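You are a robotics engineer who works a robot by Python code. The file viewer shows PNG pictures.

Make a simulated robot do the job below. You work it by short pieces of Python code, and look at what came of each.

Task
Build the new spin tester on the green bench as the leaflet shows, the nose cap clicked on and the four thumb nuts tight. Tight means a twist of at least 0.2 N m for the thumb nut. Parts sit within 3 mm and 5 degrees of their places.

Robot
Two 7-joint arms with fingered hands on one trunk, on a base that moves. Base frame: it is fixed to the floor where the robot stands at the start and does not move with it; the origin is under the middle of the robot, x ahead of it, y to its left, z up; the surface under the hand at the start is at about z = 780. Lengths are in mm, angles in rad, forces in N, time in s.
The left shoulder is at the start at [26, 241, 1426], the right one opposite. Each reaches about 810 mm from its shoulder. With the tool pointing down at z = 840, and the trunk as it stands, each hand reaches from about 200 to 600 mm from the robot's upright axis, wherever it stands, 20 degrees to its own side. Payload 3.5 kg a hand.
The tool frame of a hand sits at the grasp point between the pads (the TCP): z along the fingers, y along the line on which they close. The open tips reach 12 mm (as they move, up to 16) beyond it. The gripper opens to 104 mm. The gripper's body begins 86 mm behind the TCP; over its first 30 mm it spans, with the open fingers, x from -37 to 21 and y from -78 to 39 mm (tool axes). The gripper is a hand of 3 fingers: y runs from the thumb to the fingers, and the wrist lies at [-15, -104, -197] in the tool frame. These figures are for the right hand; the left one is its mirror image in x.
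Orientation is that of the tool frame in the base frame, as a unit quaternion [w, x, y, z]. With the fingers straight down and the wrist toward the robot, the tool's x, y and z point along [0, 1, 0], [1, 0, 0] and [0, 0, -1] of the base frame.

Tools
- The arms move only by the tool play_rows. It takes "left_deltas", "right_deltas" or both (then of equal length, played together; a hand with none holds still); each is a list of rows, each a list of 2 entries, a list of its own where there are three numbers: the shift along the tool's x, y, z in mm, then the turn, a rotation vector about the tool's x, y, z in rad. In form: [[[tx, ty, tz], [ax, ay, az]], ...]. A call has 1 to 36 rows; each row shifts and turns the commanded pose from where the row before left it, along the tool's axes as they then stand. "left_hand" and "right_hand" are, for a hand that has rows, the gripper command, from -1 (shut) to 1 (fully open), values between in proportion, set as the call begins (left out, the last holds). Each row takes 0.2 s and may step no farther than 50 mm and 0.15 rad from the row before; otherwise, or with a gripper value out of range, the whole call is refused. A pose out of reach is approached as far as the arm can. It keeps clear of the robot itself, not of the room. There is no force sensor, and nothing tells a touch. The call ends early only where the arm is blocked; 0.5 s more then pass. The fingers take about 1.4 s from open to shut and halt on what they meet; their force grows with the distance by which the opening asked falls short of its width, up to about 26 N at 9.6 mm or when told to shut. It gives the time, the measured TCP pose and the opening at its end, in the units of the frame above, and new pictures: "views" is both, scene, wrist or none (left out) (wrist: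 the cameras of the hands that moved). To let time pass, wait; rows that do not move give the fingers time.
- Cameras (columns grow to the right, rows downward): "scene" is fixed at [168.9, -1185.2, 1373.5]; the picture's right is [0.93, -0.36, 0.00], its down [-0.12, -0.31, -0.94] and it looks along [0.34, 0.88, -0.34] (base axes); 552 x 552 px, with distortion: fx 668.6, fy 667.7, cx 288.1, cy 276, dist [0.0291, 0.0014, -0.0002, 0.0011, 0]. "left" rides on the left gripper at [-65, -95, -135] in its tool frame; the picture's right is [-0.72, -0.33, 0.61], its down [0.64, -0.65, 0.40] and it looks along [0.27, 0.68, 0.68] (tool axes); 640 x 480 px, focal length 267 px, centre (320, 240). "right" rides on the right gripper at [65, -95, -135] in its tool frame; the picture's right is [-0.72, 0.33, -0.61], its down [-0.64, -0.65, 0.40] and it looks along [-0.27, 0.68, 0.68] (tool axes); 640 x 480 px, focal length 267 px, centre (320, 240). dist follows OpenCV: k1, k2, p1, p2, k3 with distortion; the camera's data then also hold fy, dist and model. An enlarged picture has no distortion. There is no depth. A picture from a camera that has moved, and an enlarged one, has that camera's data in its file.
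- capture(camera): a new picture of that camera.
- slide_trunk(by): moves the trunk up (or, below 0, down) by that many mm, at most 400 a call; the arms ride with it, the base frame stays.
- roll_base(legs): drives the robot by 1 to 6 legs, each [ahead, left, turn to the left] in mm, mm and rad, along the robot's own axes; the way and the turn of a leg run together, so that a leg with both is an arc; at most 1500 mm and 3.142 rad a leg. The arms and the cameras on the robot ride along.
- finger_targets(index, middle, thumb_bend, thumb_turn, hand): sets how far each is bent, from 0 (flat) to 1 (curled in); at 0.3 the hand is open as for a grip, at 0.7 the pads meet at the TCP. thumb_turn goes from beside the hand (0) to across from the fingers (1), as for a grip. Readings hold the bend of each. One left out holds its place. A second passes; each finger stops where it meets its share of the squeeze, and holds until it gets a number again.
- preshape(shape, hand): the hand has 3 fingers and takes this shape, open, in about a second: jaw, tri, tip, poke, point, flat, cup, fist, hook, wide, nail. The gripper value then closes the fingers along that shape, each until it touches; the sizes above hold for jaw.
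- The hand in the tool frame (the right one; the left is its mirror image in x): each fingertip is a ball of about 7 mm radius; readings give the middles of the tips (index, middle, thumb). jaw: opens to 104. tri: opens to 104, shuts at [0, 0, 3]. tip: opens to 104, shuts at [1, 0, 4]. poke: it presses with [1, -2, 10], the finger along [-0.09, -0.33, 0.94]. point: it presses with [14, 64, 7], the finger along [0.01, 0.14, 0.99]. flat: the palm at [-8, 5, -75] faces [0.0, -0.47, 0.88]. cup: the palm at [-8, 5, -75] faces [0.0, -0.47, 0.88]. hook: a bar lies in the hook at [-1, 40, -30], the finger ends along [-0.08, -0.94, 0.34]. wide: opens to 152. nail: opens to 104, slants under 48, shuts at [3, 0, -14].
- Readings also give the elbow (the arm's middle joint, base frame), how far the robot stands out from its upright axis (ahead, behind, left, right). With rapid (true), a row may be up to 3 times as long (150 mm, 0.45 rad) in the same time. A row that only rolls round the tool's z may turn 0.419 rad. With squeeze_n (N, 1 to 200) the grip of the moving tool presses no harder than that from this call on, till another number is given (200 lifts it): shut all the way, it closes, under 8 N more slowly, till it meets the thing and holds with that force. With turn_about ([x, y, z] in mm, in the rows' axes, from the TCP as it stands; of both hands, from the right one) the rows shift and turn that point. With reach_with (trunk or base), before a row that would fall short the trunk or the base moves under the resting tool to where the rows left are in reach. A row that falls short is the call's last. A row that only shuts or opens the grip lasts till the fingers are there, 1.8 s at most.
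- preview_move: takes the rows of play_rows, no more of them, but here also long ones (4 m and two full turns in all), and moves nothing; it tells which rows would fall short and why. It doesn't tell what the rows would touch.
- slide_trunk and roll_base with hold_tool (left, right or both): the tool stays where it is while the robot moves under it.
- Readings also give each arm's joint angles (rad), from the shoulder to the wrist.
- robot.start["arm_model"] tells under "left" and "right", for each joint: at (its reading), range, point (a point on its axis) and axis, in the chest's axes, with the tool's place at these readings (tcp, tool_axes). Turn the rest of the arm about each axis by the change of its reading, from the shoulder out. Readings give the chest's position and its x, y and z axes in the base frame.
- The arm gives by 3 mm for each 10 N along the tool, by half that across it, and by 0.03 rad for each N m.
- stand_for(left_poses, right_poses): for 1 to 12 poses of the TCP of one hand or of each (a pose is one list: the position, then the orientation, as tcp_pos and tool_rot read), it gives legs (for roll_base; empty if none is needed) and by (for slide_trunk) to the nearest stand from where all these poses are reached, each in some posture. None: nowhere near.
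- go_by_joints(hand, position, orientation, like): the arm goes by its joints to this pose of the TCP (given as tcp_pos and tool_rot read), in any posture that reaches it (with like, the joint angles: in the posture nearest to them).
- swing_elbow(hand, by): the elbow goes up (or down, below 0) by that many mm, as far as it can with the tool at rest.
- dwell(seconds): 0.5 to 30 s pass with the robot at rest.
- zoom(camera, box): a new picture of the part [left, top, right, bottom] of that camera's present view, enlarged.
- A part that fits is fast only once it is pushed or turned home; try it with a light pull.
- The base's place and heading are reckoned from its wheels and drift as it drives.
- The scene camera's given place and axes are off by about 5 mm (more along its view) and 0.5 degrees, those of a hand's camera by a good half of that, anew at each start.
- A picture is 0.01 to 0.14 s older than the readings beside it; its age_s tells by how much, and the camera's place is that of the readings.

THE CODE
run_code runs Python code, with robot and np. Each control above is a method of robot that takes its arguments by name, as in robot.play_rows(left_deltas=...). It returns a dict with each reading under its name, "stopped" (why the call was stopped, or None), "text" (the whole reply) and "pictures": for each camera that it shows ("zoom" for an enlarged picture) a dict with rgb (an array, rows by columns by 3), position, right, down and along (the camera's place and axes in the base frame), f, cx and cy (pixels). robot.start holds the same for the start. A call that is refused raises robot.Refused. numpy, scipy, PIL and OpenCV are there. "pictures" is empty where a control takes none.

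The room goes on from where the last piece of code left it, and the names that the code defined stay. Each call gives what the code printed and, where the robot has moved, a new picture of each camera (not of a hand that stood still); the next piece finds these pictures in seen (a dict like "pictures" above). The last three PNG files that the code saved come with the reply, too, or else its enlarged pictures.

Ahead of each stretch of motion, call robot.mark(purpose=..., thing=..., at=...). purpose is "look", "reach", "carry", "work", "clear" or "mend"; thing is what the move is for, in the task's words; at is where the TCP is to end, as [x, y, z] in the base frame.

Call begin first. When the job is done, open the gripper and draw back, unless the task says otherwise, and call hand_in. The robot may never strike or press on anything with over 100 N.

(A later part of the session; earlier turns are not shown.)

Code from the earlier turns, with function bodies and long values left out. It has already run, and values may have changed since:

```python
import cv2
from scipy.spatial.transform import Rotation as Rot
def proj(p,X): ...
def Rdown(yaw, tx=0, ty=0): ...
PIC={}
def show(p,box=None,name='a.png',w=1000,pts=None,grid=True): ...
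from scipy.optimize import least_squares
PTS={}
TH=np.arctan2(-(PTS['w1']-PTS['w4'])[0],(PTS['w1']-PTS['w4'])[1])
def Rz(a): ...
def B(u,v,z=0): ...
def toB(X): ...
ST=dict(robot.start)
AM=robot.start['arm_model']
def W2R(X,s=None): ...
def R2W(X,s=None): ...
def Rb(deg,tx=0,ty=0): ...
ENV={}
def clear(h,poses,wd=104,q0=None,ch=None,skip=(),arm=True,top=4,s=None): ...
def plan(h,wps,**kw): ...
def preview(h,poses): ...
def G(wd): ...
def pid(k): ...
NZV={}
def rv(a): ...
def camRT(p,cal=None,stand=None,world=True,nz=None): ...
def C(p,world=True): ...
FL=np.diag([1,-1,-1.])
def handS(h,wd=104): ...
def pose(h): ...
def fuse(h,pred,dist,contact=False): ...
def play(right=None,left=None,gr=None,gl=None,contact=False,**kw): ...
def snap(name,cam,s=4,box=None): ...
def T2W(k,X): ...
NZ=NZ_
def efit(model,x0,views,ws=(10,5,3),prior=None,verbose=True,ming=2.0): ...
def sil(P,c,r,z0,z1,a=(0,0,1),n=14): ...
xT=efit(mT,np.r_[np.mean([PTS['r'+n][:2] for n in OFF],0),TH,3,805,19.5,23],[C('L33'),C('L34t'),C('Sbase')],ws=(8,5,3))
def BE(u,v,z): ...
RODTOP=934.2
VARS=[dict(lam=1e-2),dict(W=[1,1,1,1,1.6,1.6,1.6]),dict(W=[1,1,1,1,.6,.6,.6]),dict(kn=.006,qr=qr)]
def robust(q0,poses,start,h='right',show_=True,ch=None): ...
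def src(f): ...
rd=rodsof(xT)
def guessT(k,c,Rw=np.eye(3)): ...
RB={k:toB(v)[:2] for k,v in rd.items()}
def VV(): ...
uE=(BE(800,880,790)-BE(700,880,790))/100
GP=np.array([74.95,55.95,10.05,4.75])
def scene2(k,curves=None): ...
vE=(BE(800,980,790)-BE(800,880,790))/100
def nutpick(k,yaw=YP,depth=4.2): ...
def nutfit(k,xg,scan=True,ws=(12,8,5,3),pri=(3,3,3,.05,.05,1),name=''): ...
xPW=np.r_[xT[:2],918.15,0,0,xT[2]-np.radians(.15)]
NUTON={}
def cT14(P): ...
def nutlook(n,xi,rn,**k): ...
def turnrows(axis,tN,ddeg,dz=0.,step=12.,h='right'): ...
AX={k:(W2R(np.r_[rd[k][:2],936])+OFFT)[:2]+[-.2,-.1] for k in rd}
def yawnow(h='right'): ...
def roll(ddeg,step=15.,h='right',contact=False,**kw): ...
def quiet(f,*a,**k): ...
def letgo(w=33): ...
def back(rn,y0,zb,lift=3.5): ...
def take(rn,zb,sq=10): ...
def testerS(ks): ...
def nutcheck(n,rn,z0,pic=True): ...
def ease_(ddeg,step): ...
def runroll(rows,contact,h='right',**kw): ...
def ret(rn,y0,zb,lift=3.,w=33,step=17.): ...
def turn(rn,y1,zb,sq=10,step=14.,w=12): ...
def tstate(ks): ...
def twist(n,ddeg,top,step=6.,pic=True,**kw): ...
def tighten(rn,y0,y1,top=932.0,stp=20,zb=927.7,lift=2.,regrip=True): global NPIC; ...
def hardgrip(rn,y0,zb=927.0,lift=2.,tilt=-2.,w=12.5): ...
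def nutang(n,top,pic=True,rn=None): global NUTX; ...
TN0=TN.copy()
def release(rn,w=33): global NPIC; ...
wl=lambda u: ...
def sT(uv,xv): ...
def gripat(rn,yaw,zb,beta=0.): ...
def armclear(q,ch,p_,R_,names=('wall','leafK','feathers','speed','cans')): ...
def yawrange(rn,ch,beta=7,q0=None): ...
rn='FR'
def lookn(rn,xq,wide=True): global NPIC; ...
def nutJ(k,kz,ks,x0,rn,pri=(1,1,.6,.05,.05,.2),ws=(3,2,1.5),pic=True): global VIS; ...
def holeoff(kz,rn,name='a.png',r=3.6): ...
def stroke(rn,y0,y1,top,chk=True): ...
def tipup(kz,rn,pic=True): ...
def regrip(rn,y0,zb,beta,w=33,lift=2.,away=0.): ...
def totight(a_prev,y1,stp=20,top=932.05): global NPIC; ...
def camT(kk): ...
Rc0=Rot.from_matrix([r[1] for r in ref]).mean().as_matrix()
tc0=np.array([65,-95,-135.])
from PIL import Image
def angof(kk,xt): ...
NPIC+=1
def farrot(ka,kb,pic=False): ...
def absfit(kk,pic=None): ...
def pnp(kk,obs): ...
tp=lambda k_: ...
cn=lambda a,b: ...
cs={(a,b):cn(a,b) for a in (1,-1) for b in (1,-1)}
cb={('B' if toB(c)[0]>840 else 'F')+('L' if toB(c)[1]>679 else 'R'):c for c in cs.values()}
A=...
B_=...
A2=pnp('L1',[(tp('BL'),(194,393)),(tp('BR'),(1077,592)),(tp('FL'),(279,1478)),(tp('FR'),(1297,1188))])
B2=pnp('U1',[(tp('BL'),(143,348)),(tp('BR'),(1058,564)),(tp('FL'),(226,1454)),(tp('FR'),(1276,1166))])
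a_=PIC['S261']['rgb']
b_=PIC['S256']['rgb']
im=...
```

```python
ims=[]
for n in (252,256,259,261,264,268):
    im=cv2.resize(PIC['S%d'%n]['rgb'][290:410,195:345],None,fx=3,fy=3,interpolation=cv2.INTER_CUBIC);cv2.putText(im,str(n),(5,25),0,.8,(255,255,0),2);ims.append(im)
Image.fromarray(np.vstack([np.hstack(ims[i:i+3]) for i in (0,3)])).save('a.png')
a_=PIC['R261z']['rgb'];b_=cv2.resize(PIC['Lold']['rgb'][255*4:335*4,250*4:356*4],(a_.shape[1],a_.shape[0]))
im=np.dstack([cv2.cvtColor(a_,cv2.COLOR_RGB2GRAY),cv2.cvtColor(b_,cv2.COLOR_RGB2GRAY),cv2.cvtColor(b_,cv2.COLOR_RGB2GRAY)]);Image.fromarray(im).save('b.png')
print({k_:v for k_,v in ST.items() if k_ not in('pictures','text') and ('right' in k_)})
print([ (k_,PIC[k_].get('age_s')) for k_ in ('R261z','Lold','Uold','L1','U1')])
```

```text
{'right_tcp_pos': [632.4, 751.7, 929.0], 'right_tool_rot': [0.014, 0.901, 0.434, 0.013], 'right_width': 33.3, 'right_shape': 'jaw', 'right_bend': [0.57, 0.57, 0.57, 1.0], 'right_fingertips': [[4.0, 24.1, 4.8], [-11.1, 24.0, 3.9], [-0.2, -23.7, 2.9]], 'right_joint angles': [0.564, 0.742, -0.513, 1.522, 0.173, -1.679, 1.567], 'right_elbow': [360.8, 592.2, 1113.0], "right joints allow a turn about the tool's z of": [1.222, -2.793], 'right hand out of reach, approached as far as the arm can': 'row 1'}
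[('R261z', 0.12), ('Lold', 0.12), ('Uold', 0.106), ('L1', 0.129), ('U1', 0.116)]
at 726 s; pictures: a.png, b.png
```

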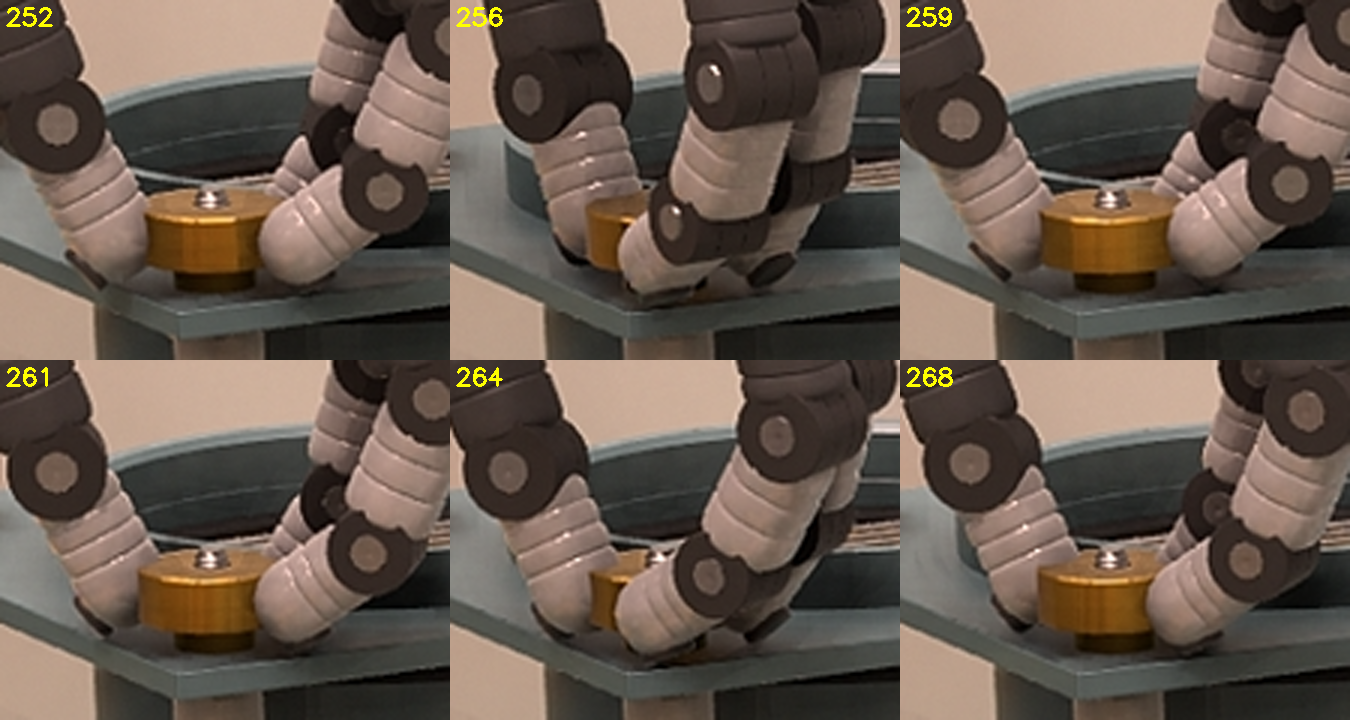

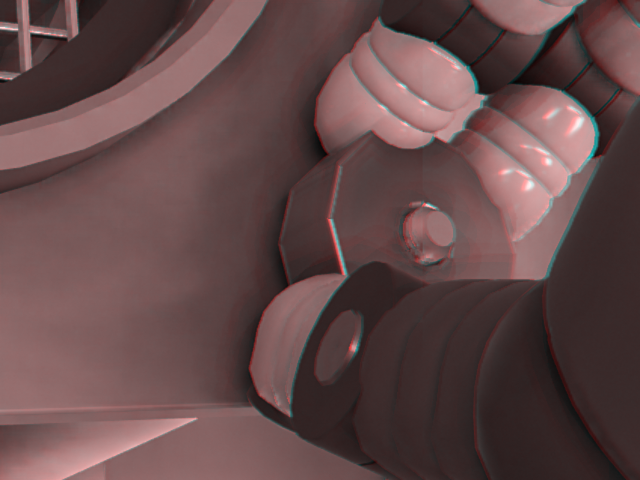

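```python
ps=[gripat(rn,y,927.3,-2.) for y in np.arange(-58,-108,-7)]
for j in (2,4,5,6,7):
    print(-58-7*j,end=' ');clear('right',ps[:j+1],wd=18,skip=('top','rodFR','wFR','tcollar'))
preview('right',ps);print(AM['right']['lo'],AM['right']['hi']);print(pose('right')[0])
```

```text
-72 right clear: [('scr', 18, 'finger', 2), ('duct', 27, 'finger', 2), ('leafK', 59, 'finger', 1), ('nFL', 73, 'finger', 2)] ('ikerr 0.0', 'q', [0.69, 0.6, -0.5, 1.31, 0.09, -1.87, 1.76], 'elbow', [500.0, 559.0, 1113.0])
-86 right clear: [('scr', 15, 'finger', 4), ('duct', 24, 'finger', 4), ('leafK', 59, 'finger', 1), ('nFL', 71, 'finger', 4)] ('ikerr 0.0', 'q', [0.78, 0.52, -0.47, 1.13, 0.04, -1.95, 1.9], 'elbow', [512.0, 589.0, 1119.0])
-93 right clear: [('scr', 13, 'finger', 5), ('duct', 22, 'finger', 5), ('leafK', 59, 'finger', 1), ('nFL', 71, 'finger', 5)] ('ikerr 0.1', 'q', [0.82, 0.48, -0.45, 1.03, 0.03, -1.97, 1.97], 'elbow', [519.0, 603.0, 1125.0])
-100 right clear: [('scr', 12, 'finger', 6), ('duct', 21, 'finger', 6), ('leafK', 59, 'finger', 1), ('nFL', 71, 'finger', 5)] ('ikerr 0.1', 'q', [0.88, 0.44, -0.43, 0.91, 0.01, -1.98, 2.05], 'elbow', [526.0, 618.0, 1134.0])
-107 right clear: [('scr', 11, 'finger', 7), ('duct', 20, 'finger', 7), ('leafK', 59, 'finger', 1), ('wall', 65, 'cam', 7)] ('ikerr 0.1', 'q', [0.94, 0.4, -0.41, 0.78, -0.0, -1.98, 2.12], 'elbow', [535.0, 632.0, 1146.0])
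every row is in reach
[-1.15 -0.4  -2.57  0.03 -2.86 -2.01 -3.  ] [2.97 2.57 2.57 2.51 2.86 2.01 3.  ]
[631.8  753.68 929.95]
at 726 s; pictures: scene
```

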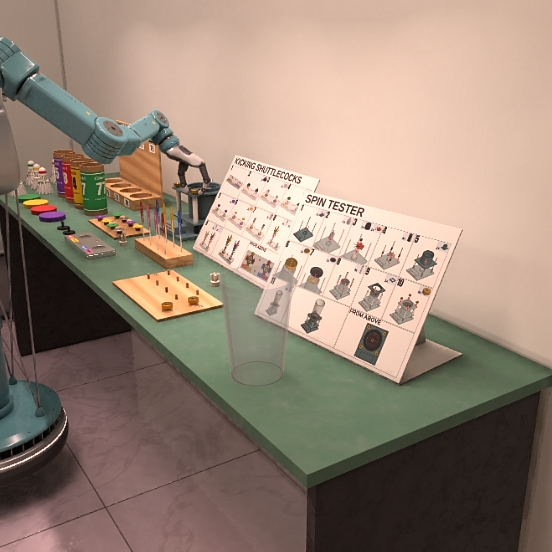

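```python
def twist(n,ddeg,top,step=6.,pic=True,shift=(0,0,0),**kw):
    ds=ease_(ddeg,step);rows=[(list(np.array(shift)/len(ds)),[0,0,-np.radians(a)]) for a in ds]+[([0,0,0],[0,0,0])]
    o=runroll(rows,True,**kw);print(' yaw %.1f'%yawnow(),'e(uv)',(o[0]@uE).round(1),(o[0]@vE).round(1),o[0][2].round(1),'er',o[1].round(2),'w',ST['right_width'],ST['right_fingertips'])
    a=nutang(n,top,pic);snap('S%d'%n,'scene',6,box=[150,130,242,222]);print('  tester',tstate('S%d'%n));return a
robot.mark(purpose='work',thing='thumb nut',at=[float(v) for v in pose('right')[0]])
runroll([([0.4,0,-0.9],[0,0,0])],True);TN=np.array([-0.6,0.9,0.])
runroll([([0,0,0],[0,0,0])],True,right_hand=-1.,squeeze_n=200);print(ST['right_width'],ST['right_fingertips'])
a0=nutang(NPIC,932.05,False);NPIC+=1
a1=twist(NPIC,-18,932.05,step=8);NPIC+=1;print((a0-a1+5)%30-5)
```

```text
13.3 [[7.9, 10.1, 3.5], [-10.9, 12.3, 3.7], [-0.1, -13.5, 1.8]]
  nut in tool [-1.6  2.3 -1.8] angle in hand 6.1 on bench 14.9 hand lag 0.48 give in tool [ 0.6 -0.4  0.9]
 yaw -69.7 e(uv) 2.3 2.0 -0.8 er [-0.   -0.13  0.67] w 12.0 [[6.1, 9.9, 2.4], [-12.3, 15.3, 3.8], [-5.4, -13.6, 0.4]]
  nut in tool [-3.2  1.7 -3.5] angle in hand 23.4 on bench 14.4 hand lag 0.66 give in tool [ 2.9 -1.   0.9]
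a.png origin 0 0 scale 1.25
  tester [0.33, 0.26]
0.5101597587200359
at 729 s; pictures: scene, right, a.png
```

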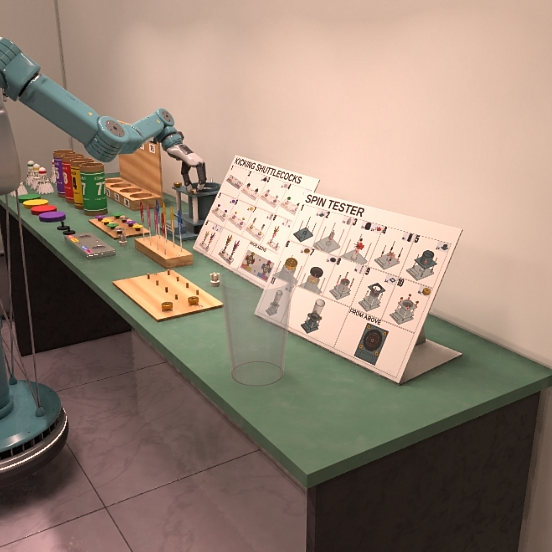

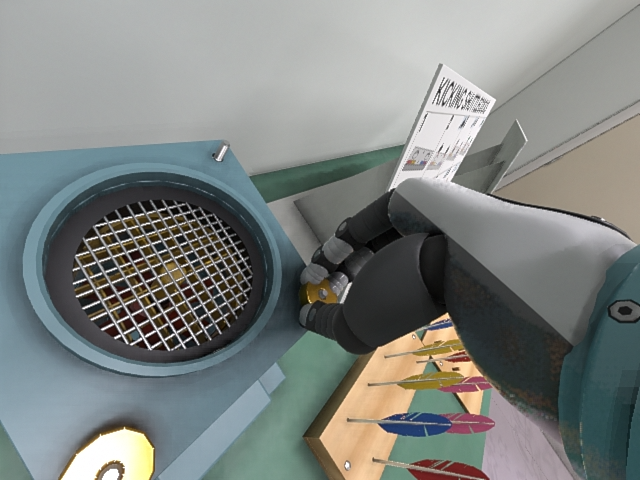

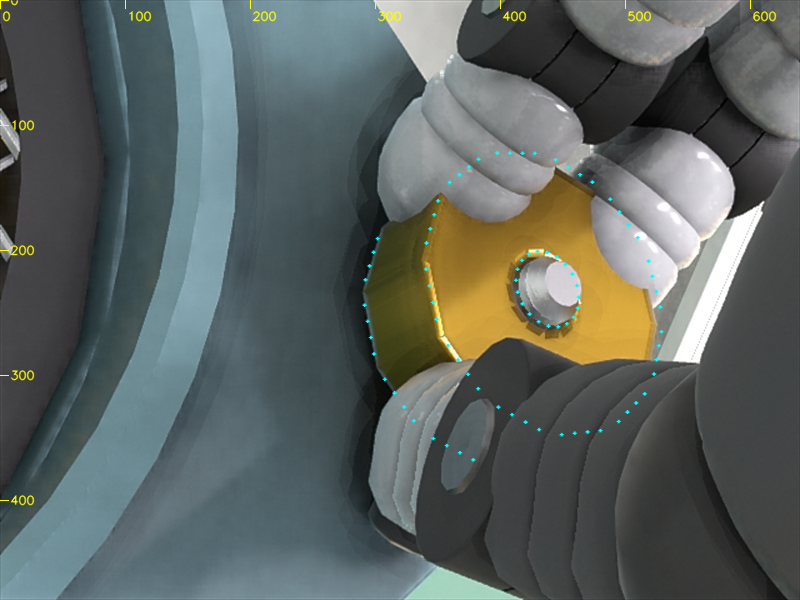

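```python
a2=twist(NPIC,-8,932.05,step=6);NPIC+=1;print((a1-a2+5)%30-5)
```

```text
yaw -77.7 e(uv) 2.3 1.5 -0.6 er [ 0.19 -0.08  0.86] w 12.0 [[6.1, 9.9, 2.4], [-11.2, 14.2, 3.6], [-4.0, -12.5, 1.8]]
  nut in tool [-4.   2.9 -1. ] angle in hand 23.1 on bench 6.3 hand lag 0.86 give in tool [ 2.6 -0.9  0.6]
a.png origin 0 0 scale 1.25
  tester [0.33, 0.25]
8.117903523937969
at 730 s; pictures: scene, right, a.png
```

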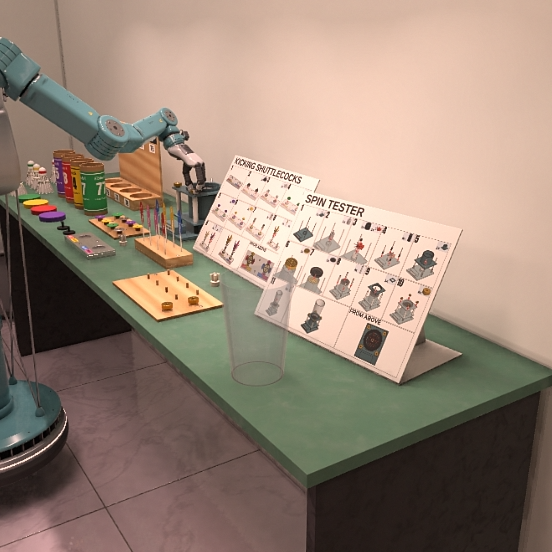

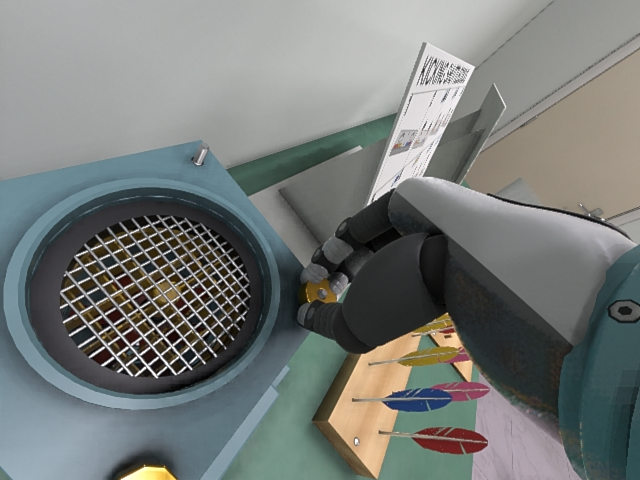

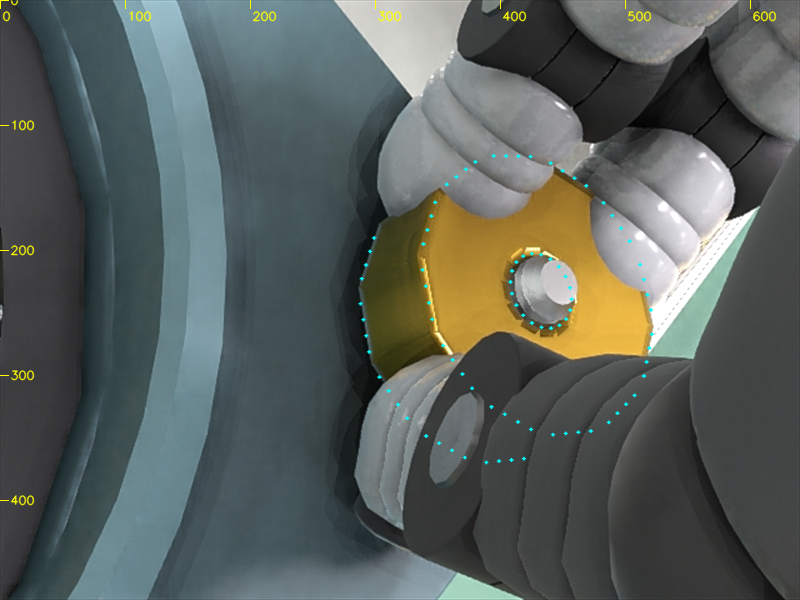

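```python
a3=twist(NPIC,-10,932.05,step=6);NPIC+=1;print((a2-a3+5)%30-5,ST['right_joint angles'])
```

```text
yaw -87.7 e(uv) 2.8 -7.3 -0.5 er [-0.31 -0.14 -0.04] w 5.5 [[1.5, 3.1, 0.9], [-10.9, 8.9, 3.2], [9.6, 8.2, -4.5]]
  nut in tool [-4.2 -3.6 -2.5] angle in hand 28.5 on bench 0.8 hand lag -0.04 give in tool [2.3 7.5 0.7]
a.png origin 0 0 scale 1.25
  tester [0.13, -2.98]
5.504208513858629 [0.764, 0.532, -0.461, 1.15, 0.052, -1.937, 1.936]
at 731 s; pictures: scene, right, a.png
```

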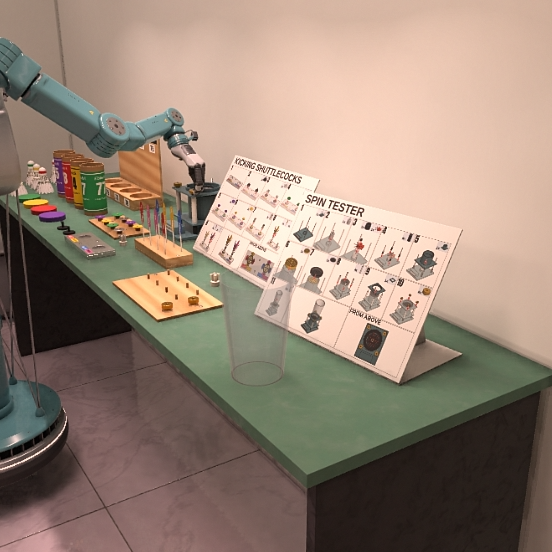

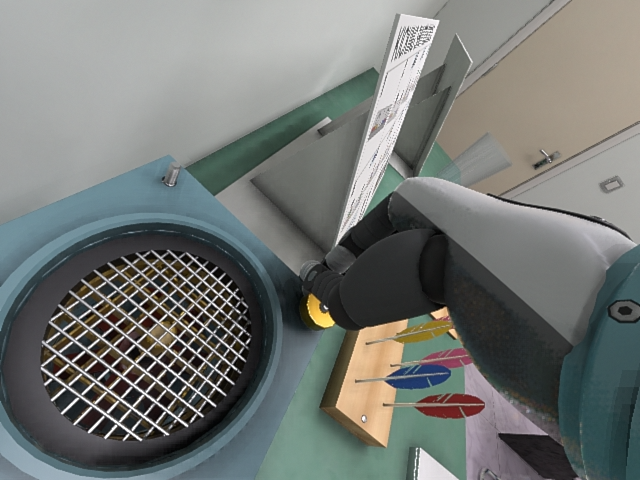

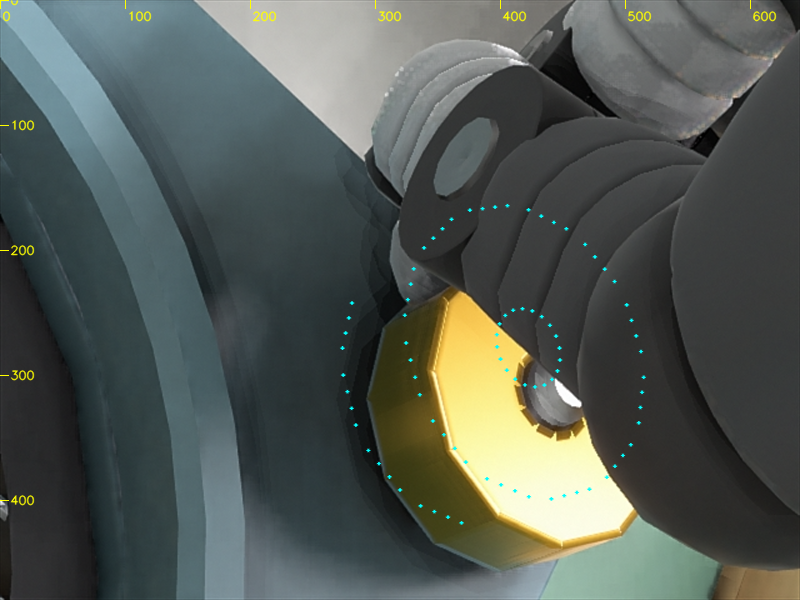

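```python
robot.mark(purpose='mend',thing='thumb nut',at=[float(v) for v in pose('right')[0]+[0,0,10]])
o=runroll([([0,0,-2],[0,0,0]),([0,0,-4],[0,0,0]),([0,0,-4],[0,0,0]),([0,0,0],[0,0,0]),([0,0,0],[0,0,0])],True,right_hand=G(33));print(o,ST['right_width'],ST['right_fingertips'])
k,kz,ks=lookn(rn,None);print(tstate(ks))
Z=snap('Rq','right',6,box=[245,260,351,340]);xg=np.zeros(6);xg[:3]=FL.T@[0,1,8.8];x_,cv_=nutfit('Rq',xg,pri=(2,2,.6,.02,.02,1),ws=(20,12,8,5,3));print('bench angle',(np.degrees(x_[5])+yawnow())%30);show(Z,name='a.png',w=800,pts=cv_)
S=scene2(ks);show(S,name='b.png',w=900,pts=[proj(S,c) for r_ in ('FL','FR') for c in sil(S,rd[r_],7.45,845,900,n=14)])
```

```text
(array([ 0.04, -0.14, -0.36]), array([0.07, 0.11, 0.15])) 33.7 [[6.1, 24.8, 4.6], [-10.8, 23.5, 3.5], [-0.5, -23.7, 3.2]]
R274 nz [-0.04  0.12  0.96] [ 0.01 -0.02 -0.01] inl 35 / 53
[0.12, -3.25]
Rq nut in tool [-2.64  2.63 11.66] ang [ 3.5 21.5 13.4] [] score 23
bench angle 15.693458568407792
a.png origin 0 0 scale 1.25
b.png origin 0 0 scale 1.6304
at 733 s; pictures: scene, right, a.png, b.png
```

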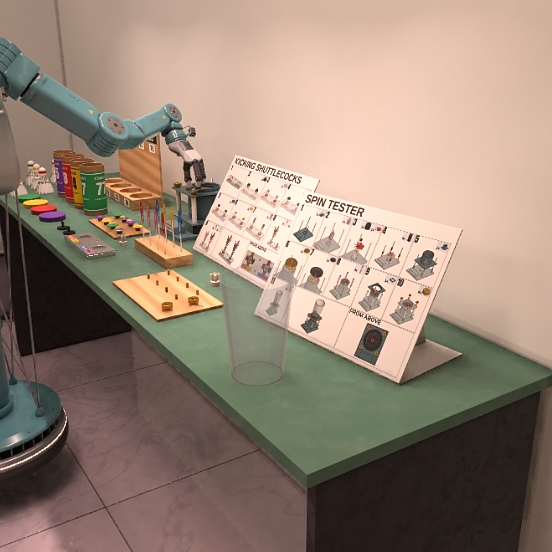

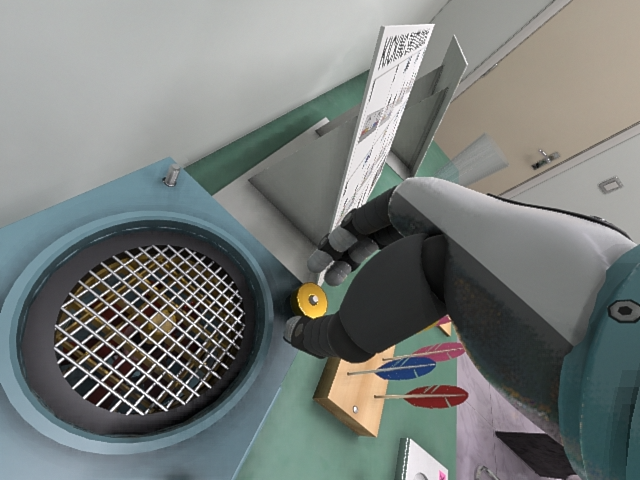

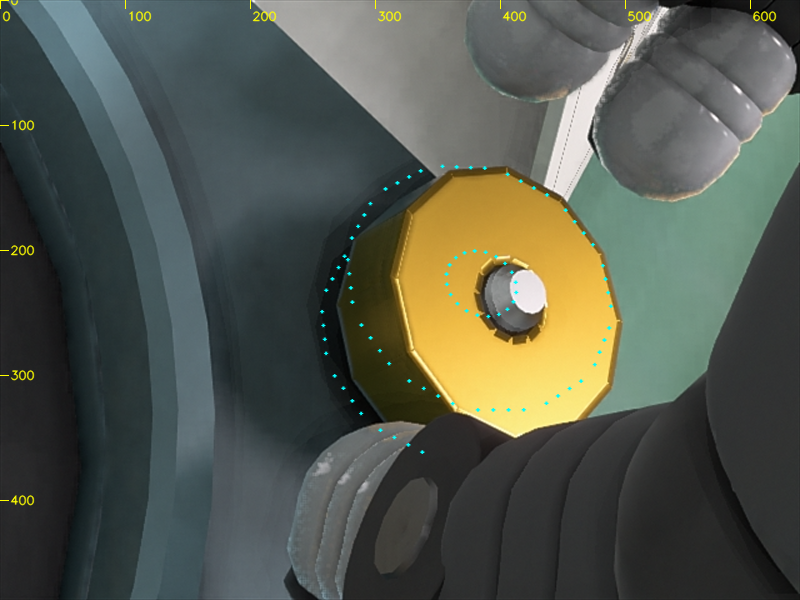

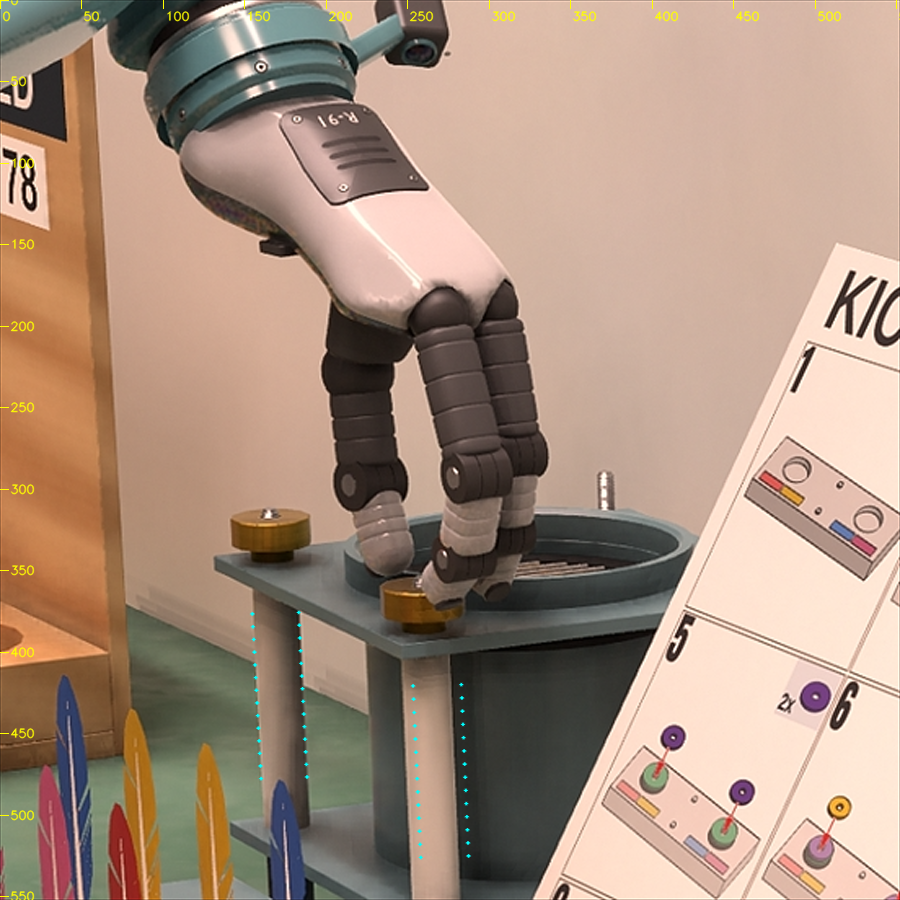

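```python
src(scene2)
NZV.pop(pid(k),None)
P=C(k);show(P,name='a.png',w=1300,box=[0,400,1700,1920],pts=[proj(P,c) for c in cT14(P)])
S=scene2(ks);o={}
for r_,rad,z0,z1 in (('FL',7.45,845,900),('FR',7.45,845,900),('BL',2.97,925,932)):
    e=efit(lambda e,P:[c+e[0]*S['right'] for c in sil(P,rd[r_],rad,z0,z1,n=14)],np.zeros(1),[S],ws=(9,4,2),prior=[5],verbose=False);S0=scene2('S256')
    e0=efit(lambda e,P:[c+e[0]*S['right'] for c in sil(P,rd[r_],rad,z0,z1,n=14)],np.zeros(1),[S0],ws=(9,4,2),prior=[5],verbose=False);o[r_]=e[0]-e0[0];print(r_,e,e0)
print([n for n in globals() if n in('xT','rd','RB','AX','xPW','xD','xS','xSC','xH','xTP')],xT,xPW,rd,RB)
print({k_:ENV[k_] for k_ in ('rodFR','base','display','duct','top','tcollar','nFL','wFR','scr','ductpl')})
```

```text
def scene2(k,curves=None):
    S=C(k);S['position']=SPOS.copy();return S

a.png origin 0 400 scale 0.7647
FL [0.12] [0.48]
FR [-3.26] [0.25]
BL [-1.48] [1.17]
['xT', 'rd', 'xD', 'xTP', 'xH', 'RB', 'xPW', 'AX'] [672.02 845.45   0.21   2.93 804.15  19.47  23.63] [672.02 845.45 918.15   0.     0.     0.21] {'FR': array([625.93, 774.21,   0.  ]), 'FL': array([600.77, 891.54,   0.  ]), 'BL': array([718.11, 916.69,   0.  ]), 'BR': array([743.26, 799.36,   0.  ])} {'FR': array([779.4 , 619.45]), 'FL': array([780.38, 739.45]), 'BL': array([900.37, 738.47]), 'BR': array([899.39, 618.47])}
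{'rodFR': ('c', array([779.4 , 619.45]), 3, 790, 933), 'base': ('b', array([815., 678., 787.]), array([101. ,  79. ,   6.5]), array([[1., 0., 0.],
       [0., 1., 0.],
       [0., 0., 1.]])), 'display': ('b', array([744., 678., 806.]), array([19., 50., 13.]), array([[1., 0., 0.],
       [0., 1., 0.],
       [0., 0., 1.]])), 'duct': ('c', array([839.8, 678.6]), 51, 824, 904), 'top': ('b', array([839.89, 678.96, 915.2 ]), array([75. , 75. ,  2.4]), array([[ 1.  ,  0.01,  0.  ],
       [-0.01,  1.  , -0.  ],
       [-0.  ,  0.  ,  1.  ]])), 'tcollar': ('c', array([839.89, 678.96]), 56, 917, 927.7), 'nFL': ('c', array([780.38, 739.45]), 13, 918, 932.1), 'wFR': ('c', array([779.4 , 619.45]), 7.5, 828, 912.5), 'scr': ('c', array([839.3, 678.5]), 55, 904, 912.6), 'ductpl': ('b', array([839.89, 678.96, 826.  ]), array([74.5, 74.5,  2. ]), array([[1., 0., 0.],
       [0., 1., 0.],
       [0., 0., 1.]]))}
at 733 s; pictures: a.png
```

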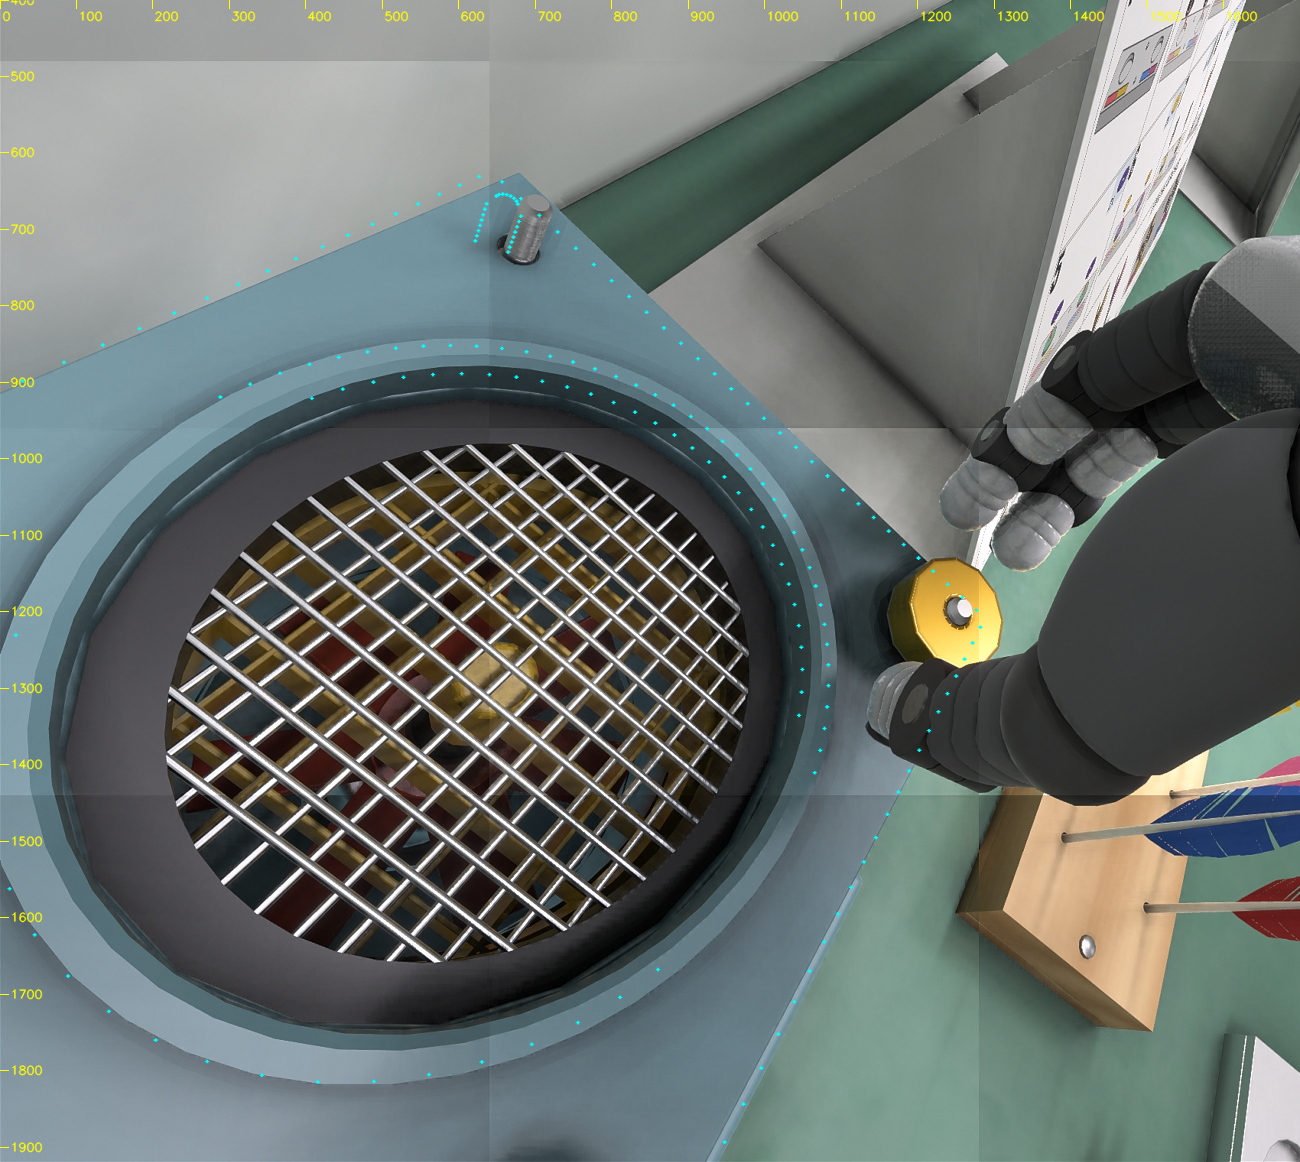

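```python
import copy
T0=dict(rd=copy.deepcopy(rd),xPW=xPW.copy(),xT=xT.copy(),AX=copy.deepcopy(AX),ENV=copy.deepcopy(ENV),RB=copy.deepcopy(RB))
TKEYS=['rodFR','rodFL','rodBL','rodBR','base','display','duct','ductpl','scr','wBL','wBR','wFR','wFL','top','tcollar','nFL','nFR','nBL','nBR']
T0['ENV']['nFR']=('c',RB['FR'].copy(),13,918,932.1)
def mvT(d):
    """set the tester's pose: d=(dx,dy,dtheta) from where it first stood"""
    global xPW,xT
    c=T0['xPW'][:2];R2=Rz(d[2])[:2,:2];f=lambda x:c+R2@(np.array(x[:2])-c)+d[:2]
    for k_ in rd:
        rd[k_]=np.r_[f(T0['rd'][k_]),0];RB[k_]=toB(rd[k_])[:2];AX[k_]=T0['AX'][k_]+(W2R(rd[k_])-W2R(T0['rd'][k_]))[:2]
    xPW=T0['xPW'].copy();xPW[:2]=f(xPW);xPW[5]+=d[2];xT=T0['xT'].copy();xT[:2]=f(xT);xT[2]+=d[2]
    fb=lambda x:toB(np.r_[f(B(x[0],x[1],0)),0])[:2]
    for k_ in TKEYS:
        if k_ not in T0['ENV']:continue
        e=T0['ENV'][k_]
        ENV[k_]=('c',fb(e[1]))+e[2:] if e[0]=='c' else ('b',np.r_[fb(e[1]),e[1][2]],e[2],Rz(d[2])@e[3])
    global DT;DT=np.array(d,float)
def cTs(S):
    return [c for r_ in ('FL','FR') for c in sil(S,rd[r_]+.36*np.r_[S['right'][:2],0],7.45,845,900,n=14)]+[c for r_ in ('BL',) if r_ not in NUTON for c in sil(S,rd[r_],2.97,929,932.5,n=6)]
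def tfit(k,ks,d0,ws=(16,10,5,3),pic=True):
    key=pid(k);NZV.pop(key,None);P=C(k);S=scene2(ks);t0=P['position']
    def model(e,Q):
        mvT(e[:3])
        if Q['cam']=='scene':return cTs(Q)
        Rn=rv(e[6:]);return [(c-t0-e[3:6])@Rn+t0 for c in cT14(Q)]
    e=efit(model,np.r_[d0,np.zeros(6)],[P,S,S,S],ws=ws,prior=np.r_[5,5,.05,NZ*.3]);mvT(e[:3]);NZV[key]=e[3:]
    print('tester moved',(e[0]*uE[0]+e[1]*uE[1]).round(2),e[:2].round(2),np.degrees(e[2]).round(2),'nz',e[3:6].round(2),np.degrees(e[6:]).round(2));print({a:b.round(1).tolist() for a,b in RB.items()})
    if pic:
        P=C(k);show(P,name='a.png',w=1200,box=[0,200,1700,1920],pts=[proj(P,c) for c in cT14(P)]);show(S,name='b.png',w=900,pts=[proj(S,c) for c in cTs(S)])
    return e
th=np.radians(-2.0);d0=np.r_[(T0['rd']['FL'][:2]-T0['xPW'][:2])-Rz(th)[:2,:2]@(T0['rd']['FL'][:2]-T0['xPW'][:2]),th]
e=tfit(k,ks,d0)
```

```text
fit [-2.14 -4.23 -0.03 -1.84  0.01  0.55 -0.    0.01  0.  ] inliers 308 of 462 rms 0.42
tester moved -2.88 [-2.14 -4.23] -1.76 nz [-1.84  0.01  0.55] [-0.27  0.29  0.13]
{'FR': [774.6, 617.7], 'FL': [779.3, 737.6], 'BL': [899.2, 732.9], 'BR': [894.5, 613.0]}
a.png origin 0 200 scale 0.6977
b.png origin 0 0 scale 1.6304
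at 733 s; pictures: a.png, b.png
```

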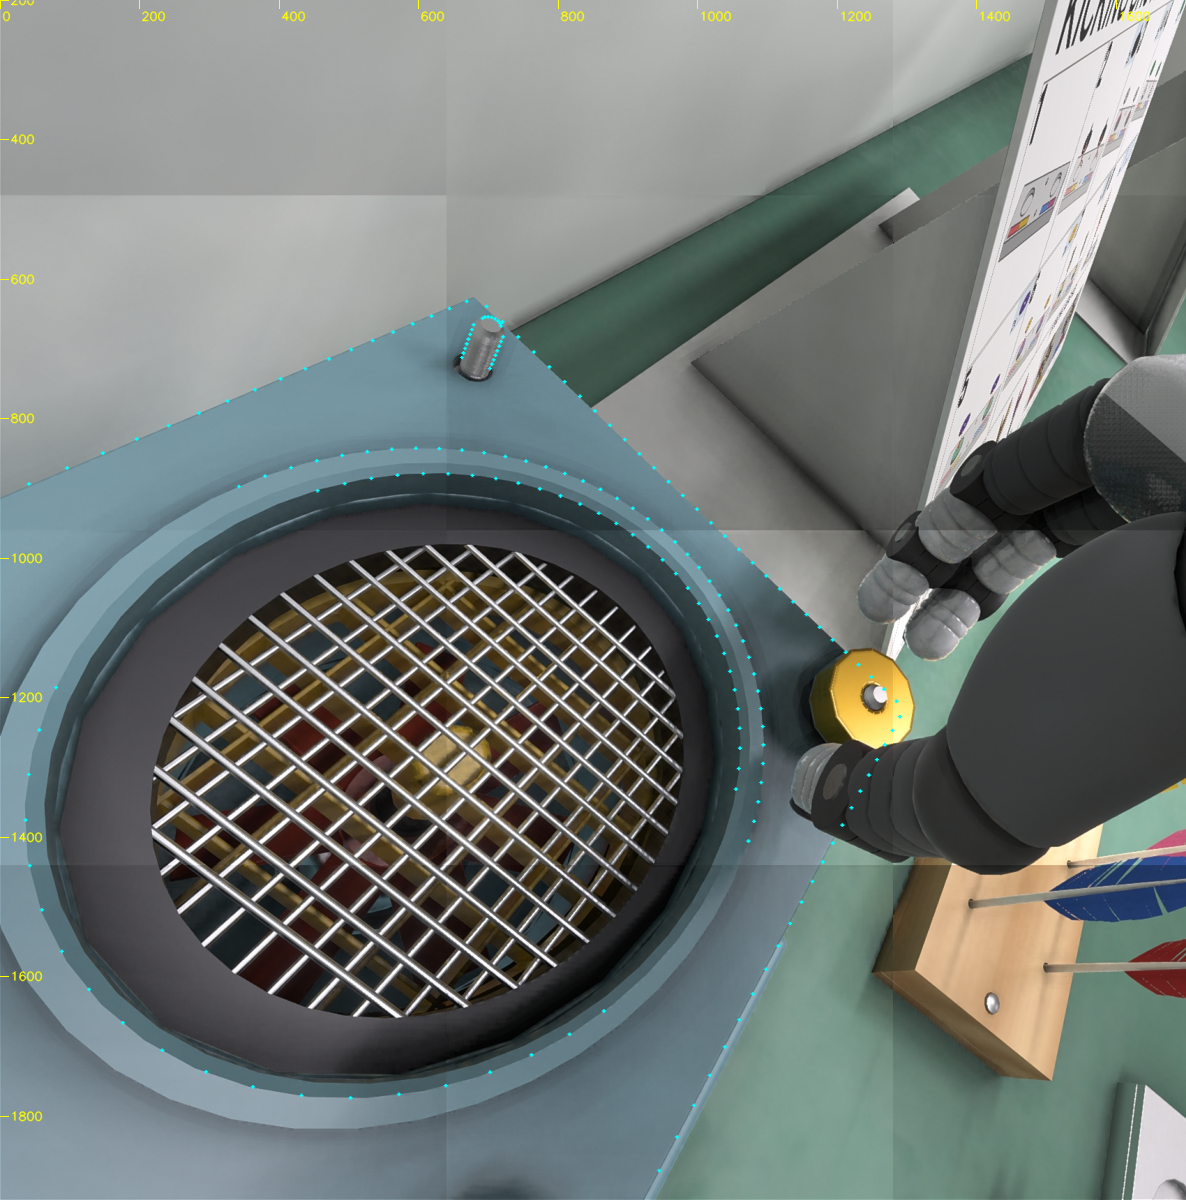

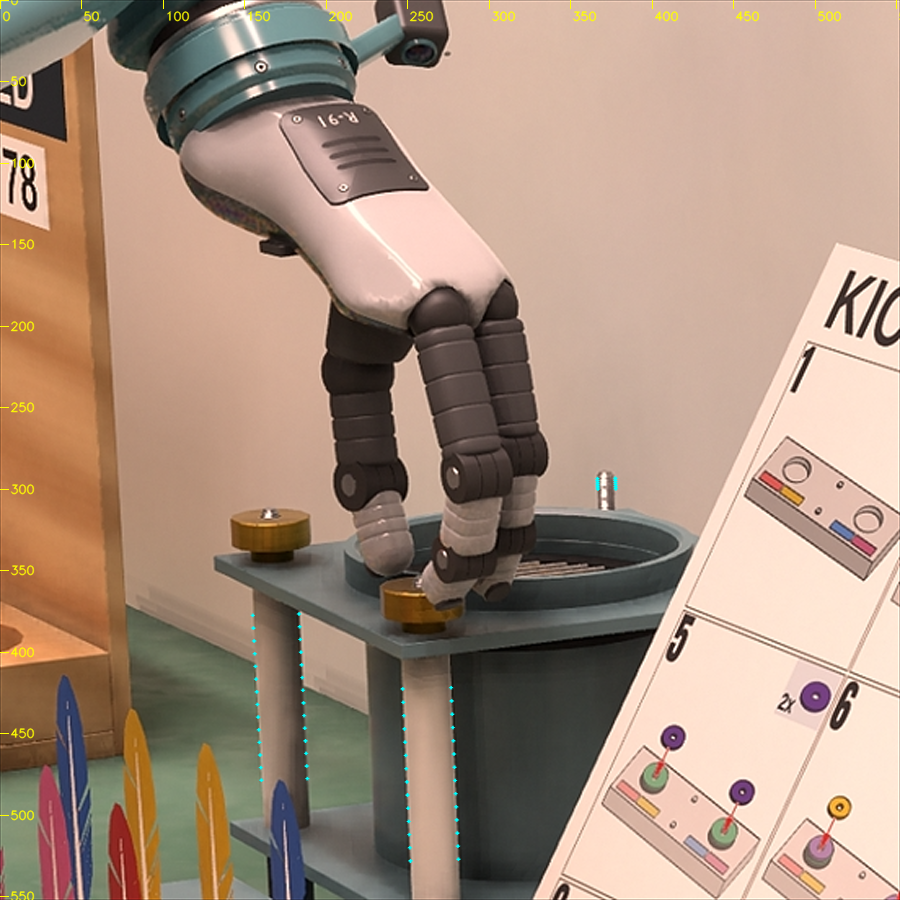

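```python
TN=TN0.copy();ATROD='BL'
print(ENV['wall']);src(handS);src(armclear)
for wd in (20,33):
    S_,N_=handS('right',wd);j=np.argmax(S_[:,1]+S_[:,3]);print(wd,S_[j],N_[j])
def wallc(rn,y,beta,wd):
    p,R=gripat(rn,y,930,beta);S_,N_=handS('right',wd);X=toB(R2W(S_[:,:3]@R.T+p));d=954-X[:,0]-S_[:,3];return d.min()
for rn_ in ('BL','BR'):
  for beta in (0,-3,-7):
    print(rn_,beta,[(y,round(wallc(rn_,y,beta,20)),round(wallc(rn_,y,beta,33))) for y in (-60,-45,-30,-15,0,15,30,45,60)])
```

```text
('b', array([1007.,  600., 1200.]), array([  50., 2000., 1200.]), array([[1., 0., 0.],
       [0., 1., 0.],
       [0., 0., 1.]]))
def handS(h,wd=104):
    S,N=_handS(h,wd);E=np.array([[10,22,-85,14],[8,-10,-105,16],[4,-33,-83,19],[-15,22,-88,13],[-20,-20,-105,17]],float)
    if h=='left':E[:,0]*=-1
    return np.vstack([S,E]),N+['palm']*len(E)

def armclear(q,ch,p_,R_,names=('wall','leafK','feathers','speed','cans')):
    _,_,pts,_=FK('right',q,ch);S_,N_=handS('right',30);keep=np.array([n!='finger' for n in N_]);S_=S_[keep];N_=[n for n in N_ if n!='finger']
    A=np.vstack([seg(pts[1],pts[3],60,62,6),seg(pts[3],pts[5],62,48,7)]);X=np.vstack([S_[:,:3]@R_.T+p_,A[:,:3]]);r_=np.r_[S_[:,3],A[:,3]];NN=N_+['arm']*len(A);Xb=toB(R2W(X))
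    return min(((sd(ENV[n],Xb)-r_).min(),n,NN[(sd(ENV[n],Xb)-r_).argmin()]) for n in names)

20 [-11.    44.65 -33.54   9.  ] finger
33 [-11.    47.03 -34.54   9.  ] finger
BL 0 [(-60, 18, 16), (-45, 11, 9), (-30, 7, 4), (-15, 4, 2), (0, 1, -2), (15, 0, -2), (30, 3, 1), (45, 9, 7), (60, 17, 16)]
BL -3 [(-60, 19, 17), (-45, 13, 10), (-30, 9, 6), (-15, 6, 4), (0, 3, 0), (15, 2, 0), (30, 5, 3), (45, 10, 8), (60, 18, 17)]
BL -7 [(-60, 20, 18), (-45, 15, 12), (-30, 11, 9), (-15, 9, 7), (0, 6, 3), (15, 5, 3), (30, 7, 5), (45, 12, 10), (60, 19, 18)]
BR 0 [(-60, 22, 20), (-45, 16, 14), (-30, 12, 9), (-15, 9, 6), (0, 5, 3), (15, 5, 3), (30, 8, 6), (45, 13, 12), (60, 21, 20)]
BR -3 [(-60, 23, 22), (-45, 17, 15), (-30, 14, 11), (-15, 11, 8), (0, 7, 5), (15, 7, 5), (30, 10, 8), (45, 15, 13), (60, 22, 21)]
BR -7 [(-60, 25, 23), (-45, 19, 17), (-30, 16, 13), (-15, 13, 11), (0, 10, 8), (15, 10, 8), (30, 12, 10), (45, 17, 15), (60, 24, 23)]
at 733 s; pictures: none, as the robot has not moved
```

```python
k='nutA';pg,Rg=nutpick(k);p,R=pose('right')
wp=[(p+[0,0,22],R,22)]+VV()+[(pg+[0,0,90],Rg),(pg+[0,0,28],Rg,25)]
P_=plan('right',wp);robust(np.array(ST['right_joint angles']),P_,(p,R));clear('right',P_[1:],wd=42,skip=(k,));preview('right',P_);print(len(P_))
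wp2=[(p+[0,0,22],R,22),(BE(700,585,1032),Rb(-45)),VV()[1]]+[(pg+[0,0,90],Rg),(pg+[0,0,28],Rg,25)]
P2=plan('right',wp2);robust(np.array(ST['right_joint angles']),P2,(p,R));clear('right',P2[1:],wd=42,skip=(k,));preview('right',P2);print(len(P2));print(VARS)
```

```text
end [ 2.12  2.28 -2.59  0.86 -0.83  0.32  2.37] err 0.2 margin [ 0.85  0.29 -0.02  0.17  2.04 -0.02  0.63] | j1 of variants [2.12, 2.12, 2.12, 2.12] errs [0, 0, 0, 0] max j2 2.28
right clear: [('nFR', 20, 'finger', 0), ('tcollar', 21, 'finger', 0), ('rodFR', 25, 'finger', 0), ('nutD', 26, 'finger', 30)] ('ikerr 0.1', 'q', [2.12, 2.28, -2.58, 0.86, -0.85, 0.32, 2.38], 'elbow', [242.0, 350.0, 1196.0])
every row is in reach
32
end [ 2.12  2.28 -2.59  0.86 -0.82  0.32  2.37] err 0.2 margin [ 0.85  0.29 -0.02  0.15  2.04 -0.02  0.62] | j1 of variants [2.12, 2.12, 2.12, 2.12] errs [0, 0, 0, 0] max j2 2.28
right clear: [('nFR', 20, 'finger', 0), ('tcollar', 22, 'finger', 0), ('rodFR', 26, 'finger', 0), ('nutD', 26, 'finger', 25)] ('ikerr 0.1', 'q', [2.13, 2.29, -2.56, 0.86, -0.9, 0.33, 2.41], 'elbow', [241.0, 351.0, 1194.0])
every row is in reach
27
[{'lam': 0.01}, {'W': [1, 1, 1, 1, 1.6, 1.6, 1.6]}, {'W': [1, 1, 1, 1, 0.6, 0.6, 0.6]}, {'kn': 0.006, 'qr': array([ 0.33, -0.08, -1.1 ,  1.8 , -0.33, -1.71,  1.02])}]
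at 733 s; pictures: scene
```

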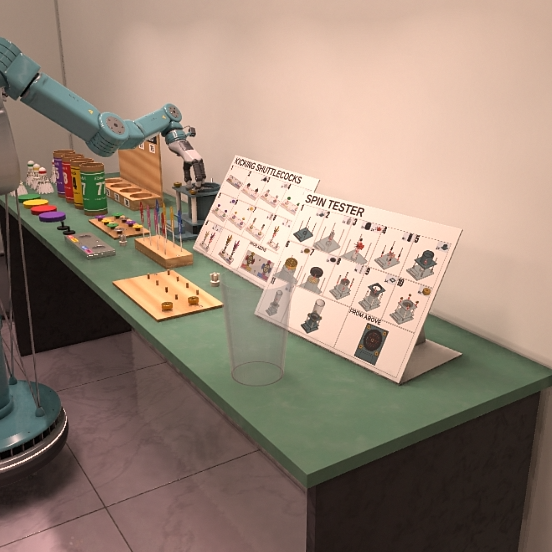

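```python
robot.mark(purpose='reach',thing='thumb nut',at=[float(v) for v in pg])
wp=[(p+[0,0,22],Rb(-76),22)]+VV()+[(pg+[0,0,90],Rg),(pg+[0,0,28],Rg,25)]
P_=plan('right',wp);preview('right',P_);clear('right',P_[:6],wd=42,arm=False)
play(right=P_,gr=G(42))
kz='R%dz'%NPIC;NPIC+=1
Z=snap(kz,'right',6,box=[240,270,346,350]);xn,cv=nutfit(kz,guessT(kz,PTS[k]),pri=(3,3,.5,.004,.004,1));show(Z,name='a.png',w=800,pts=cv)
```

```text
every row is in reach
right clear: [('tcollar', 6, 'finger', 0), ('nFR', 8, 'finger', 0), ('top', 14, 'finger', 0), ('rodFR', 17, 'finger', 0)] 
right meas-cmd [ 1.9 -1.1  0.9] [-0.02 -0.11  0.27]
right t 739.1 tcp [407.83 197.79 829.94] benchW [458.6 114.9 829.9] yaw/tilt [-35.78  -0.09   0.02] w 40.2 q [-0.621, 0.62, 1.199, 0.857, 1.26, -0.723, -0.604] elbowB [ 236.  393. 1118.] tips [[5.8, 28.1, 3.8], [-11.2, 27.7, 4.1], [0.5, -29.0, 3.7]]
R275z nut in tool [-3.48 -1.03 28.89] ang [  0.6  -0.1 -58.9] [] score 58
a.png origin 0 0 scale 1.25
at 739 s; pictures: scene, right, a.png
```

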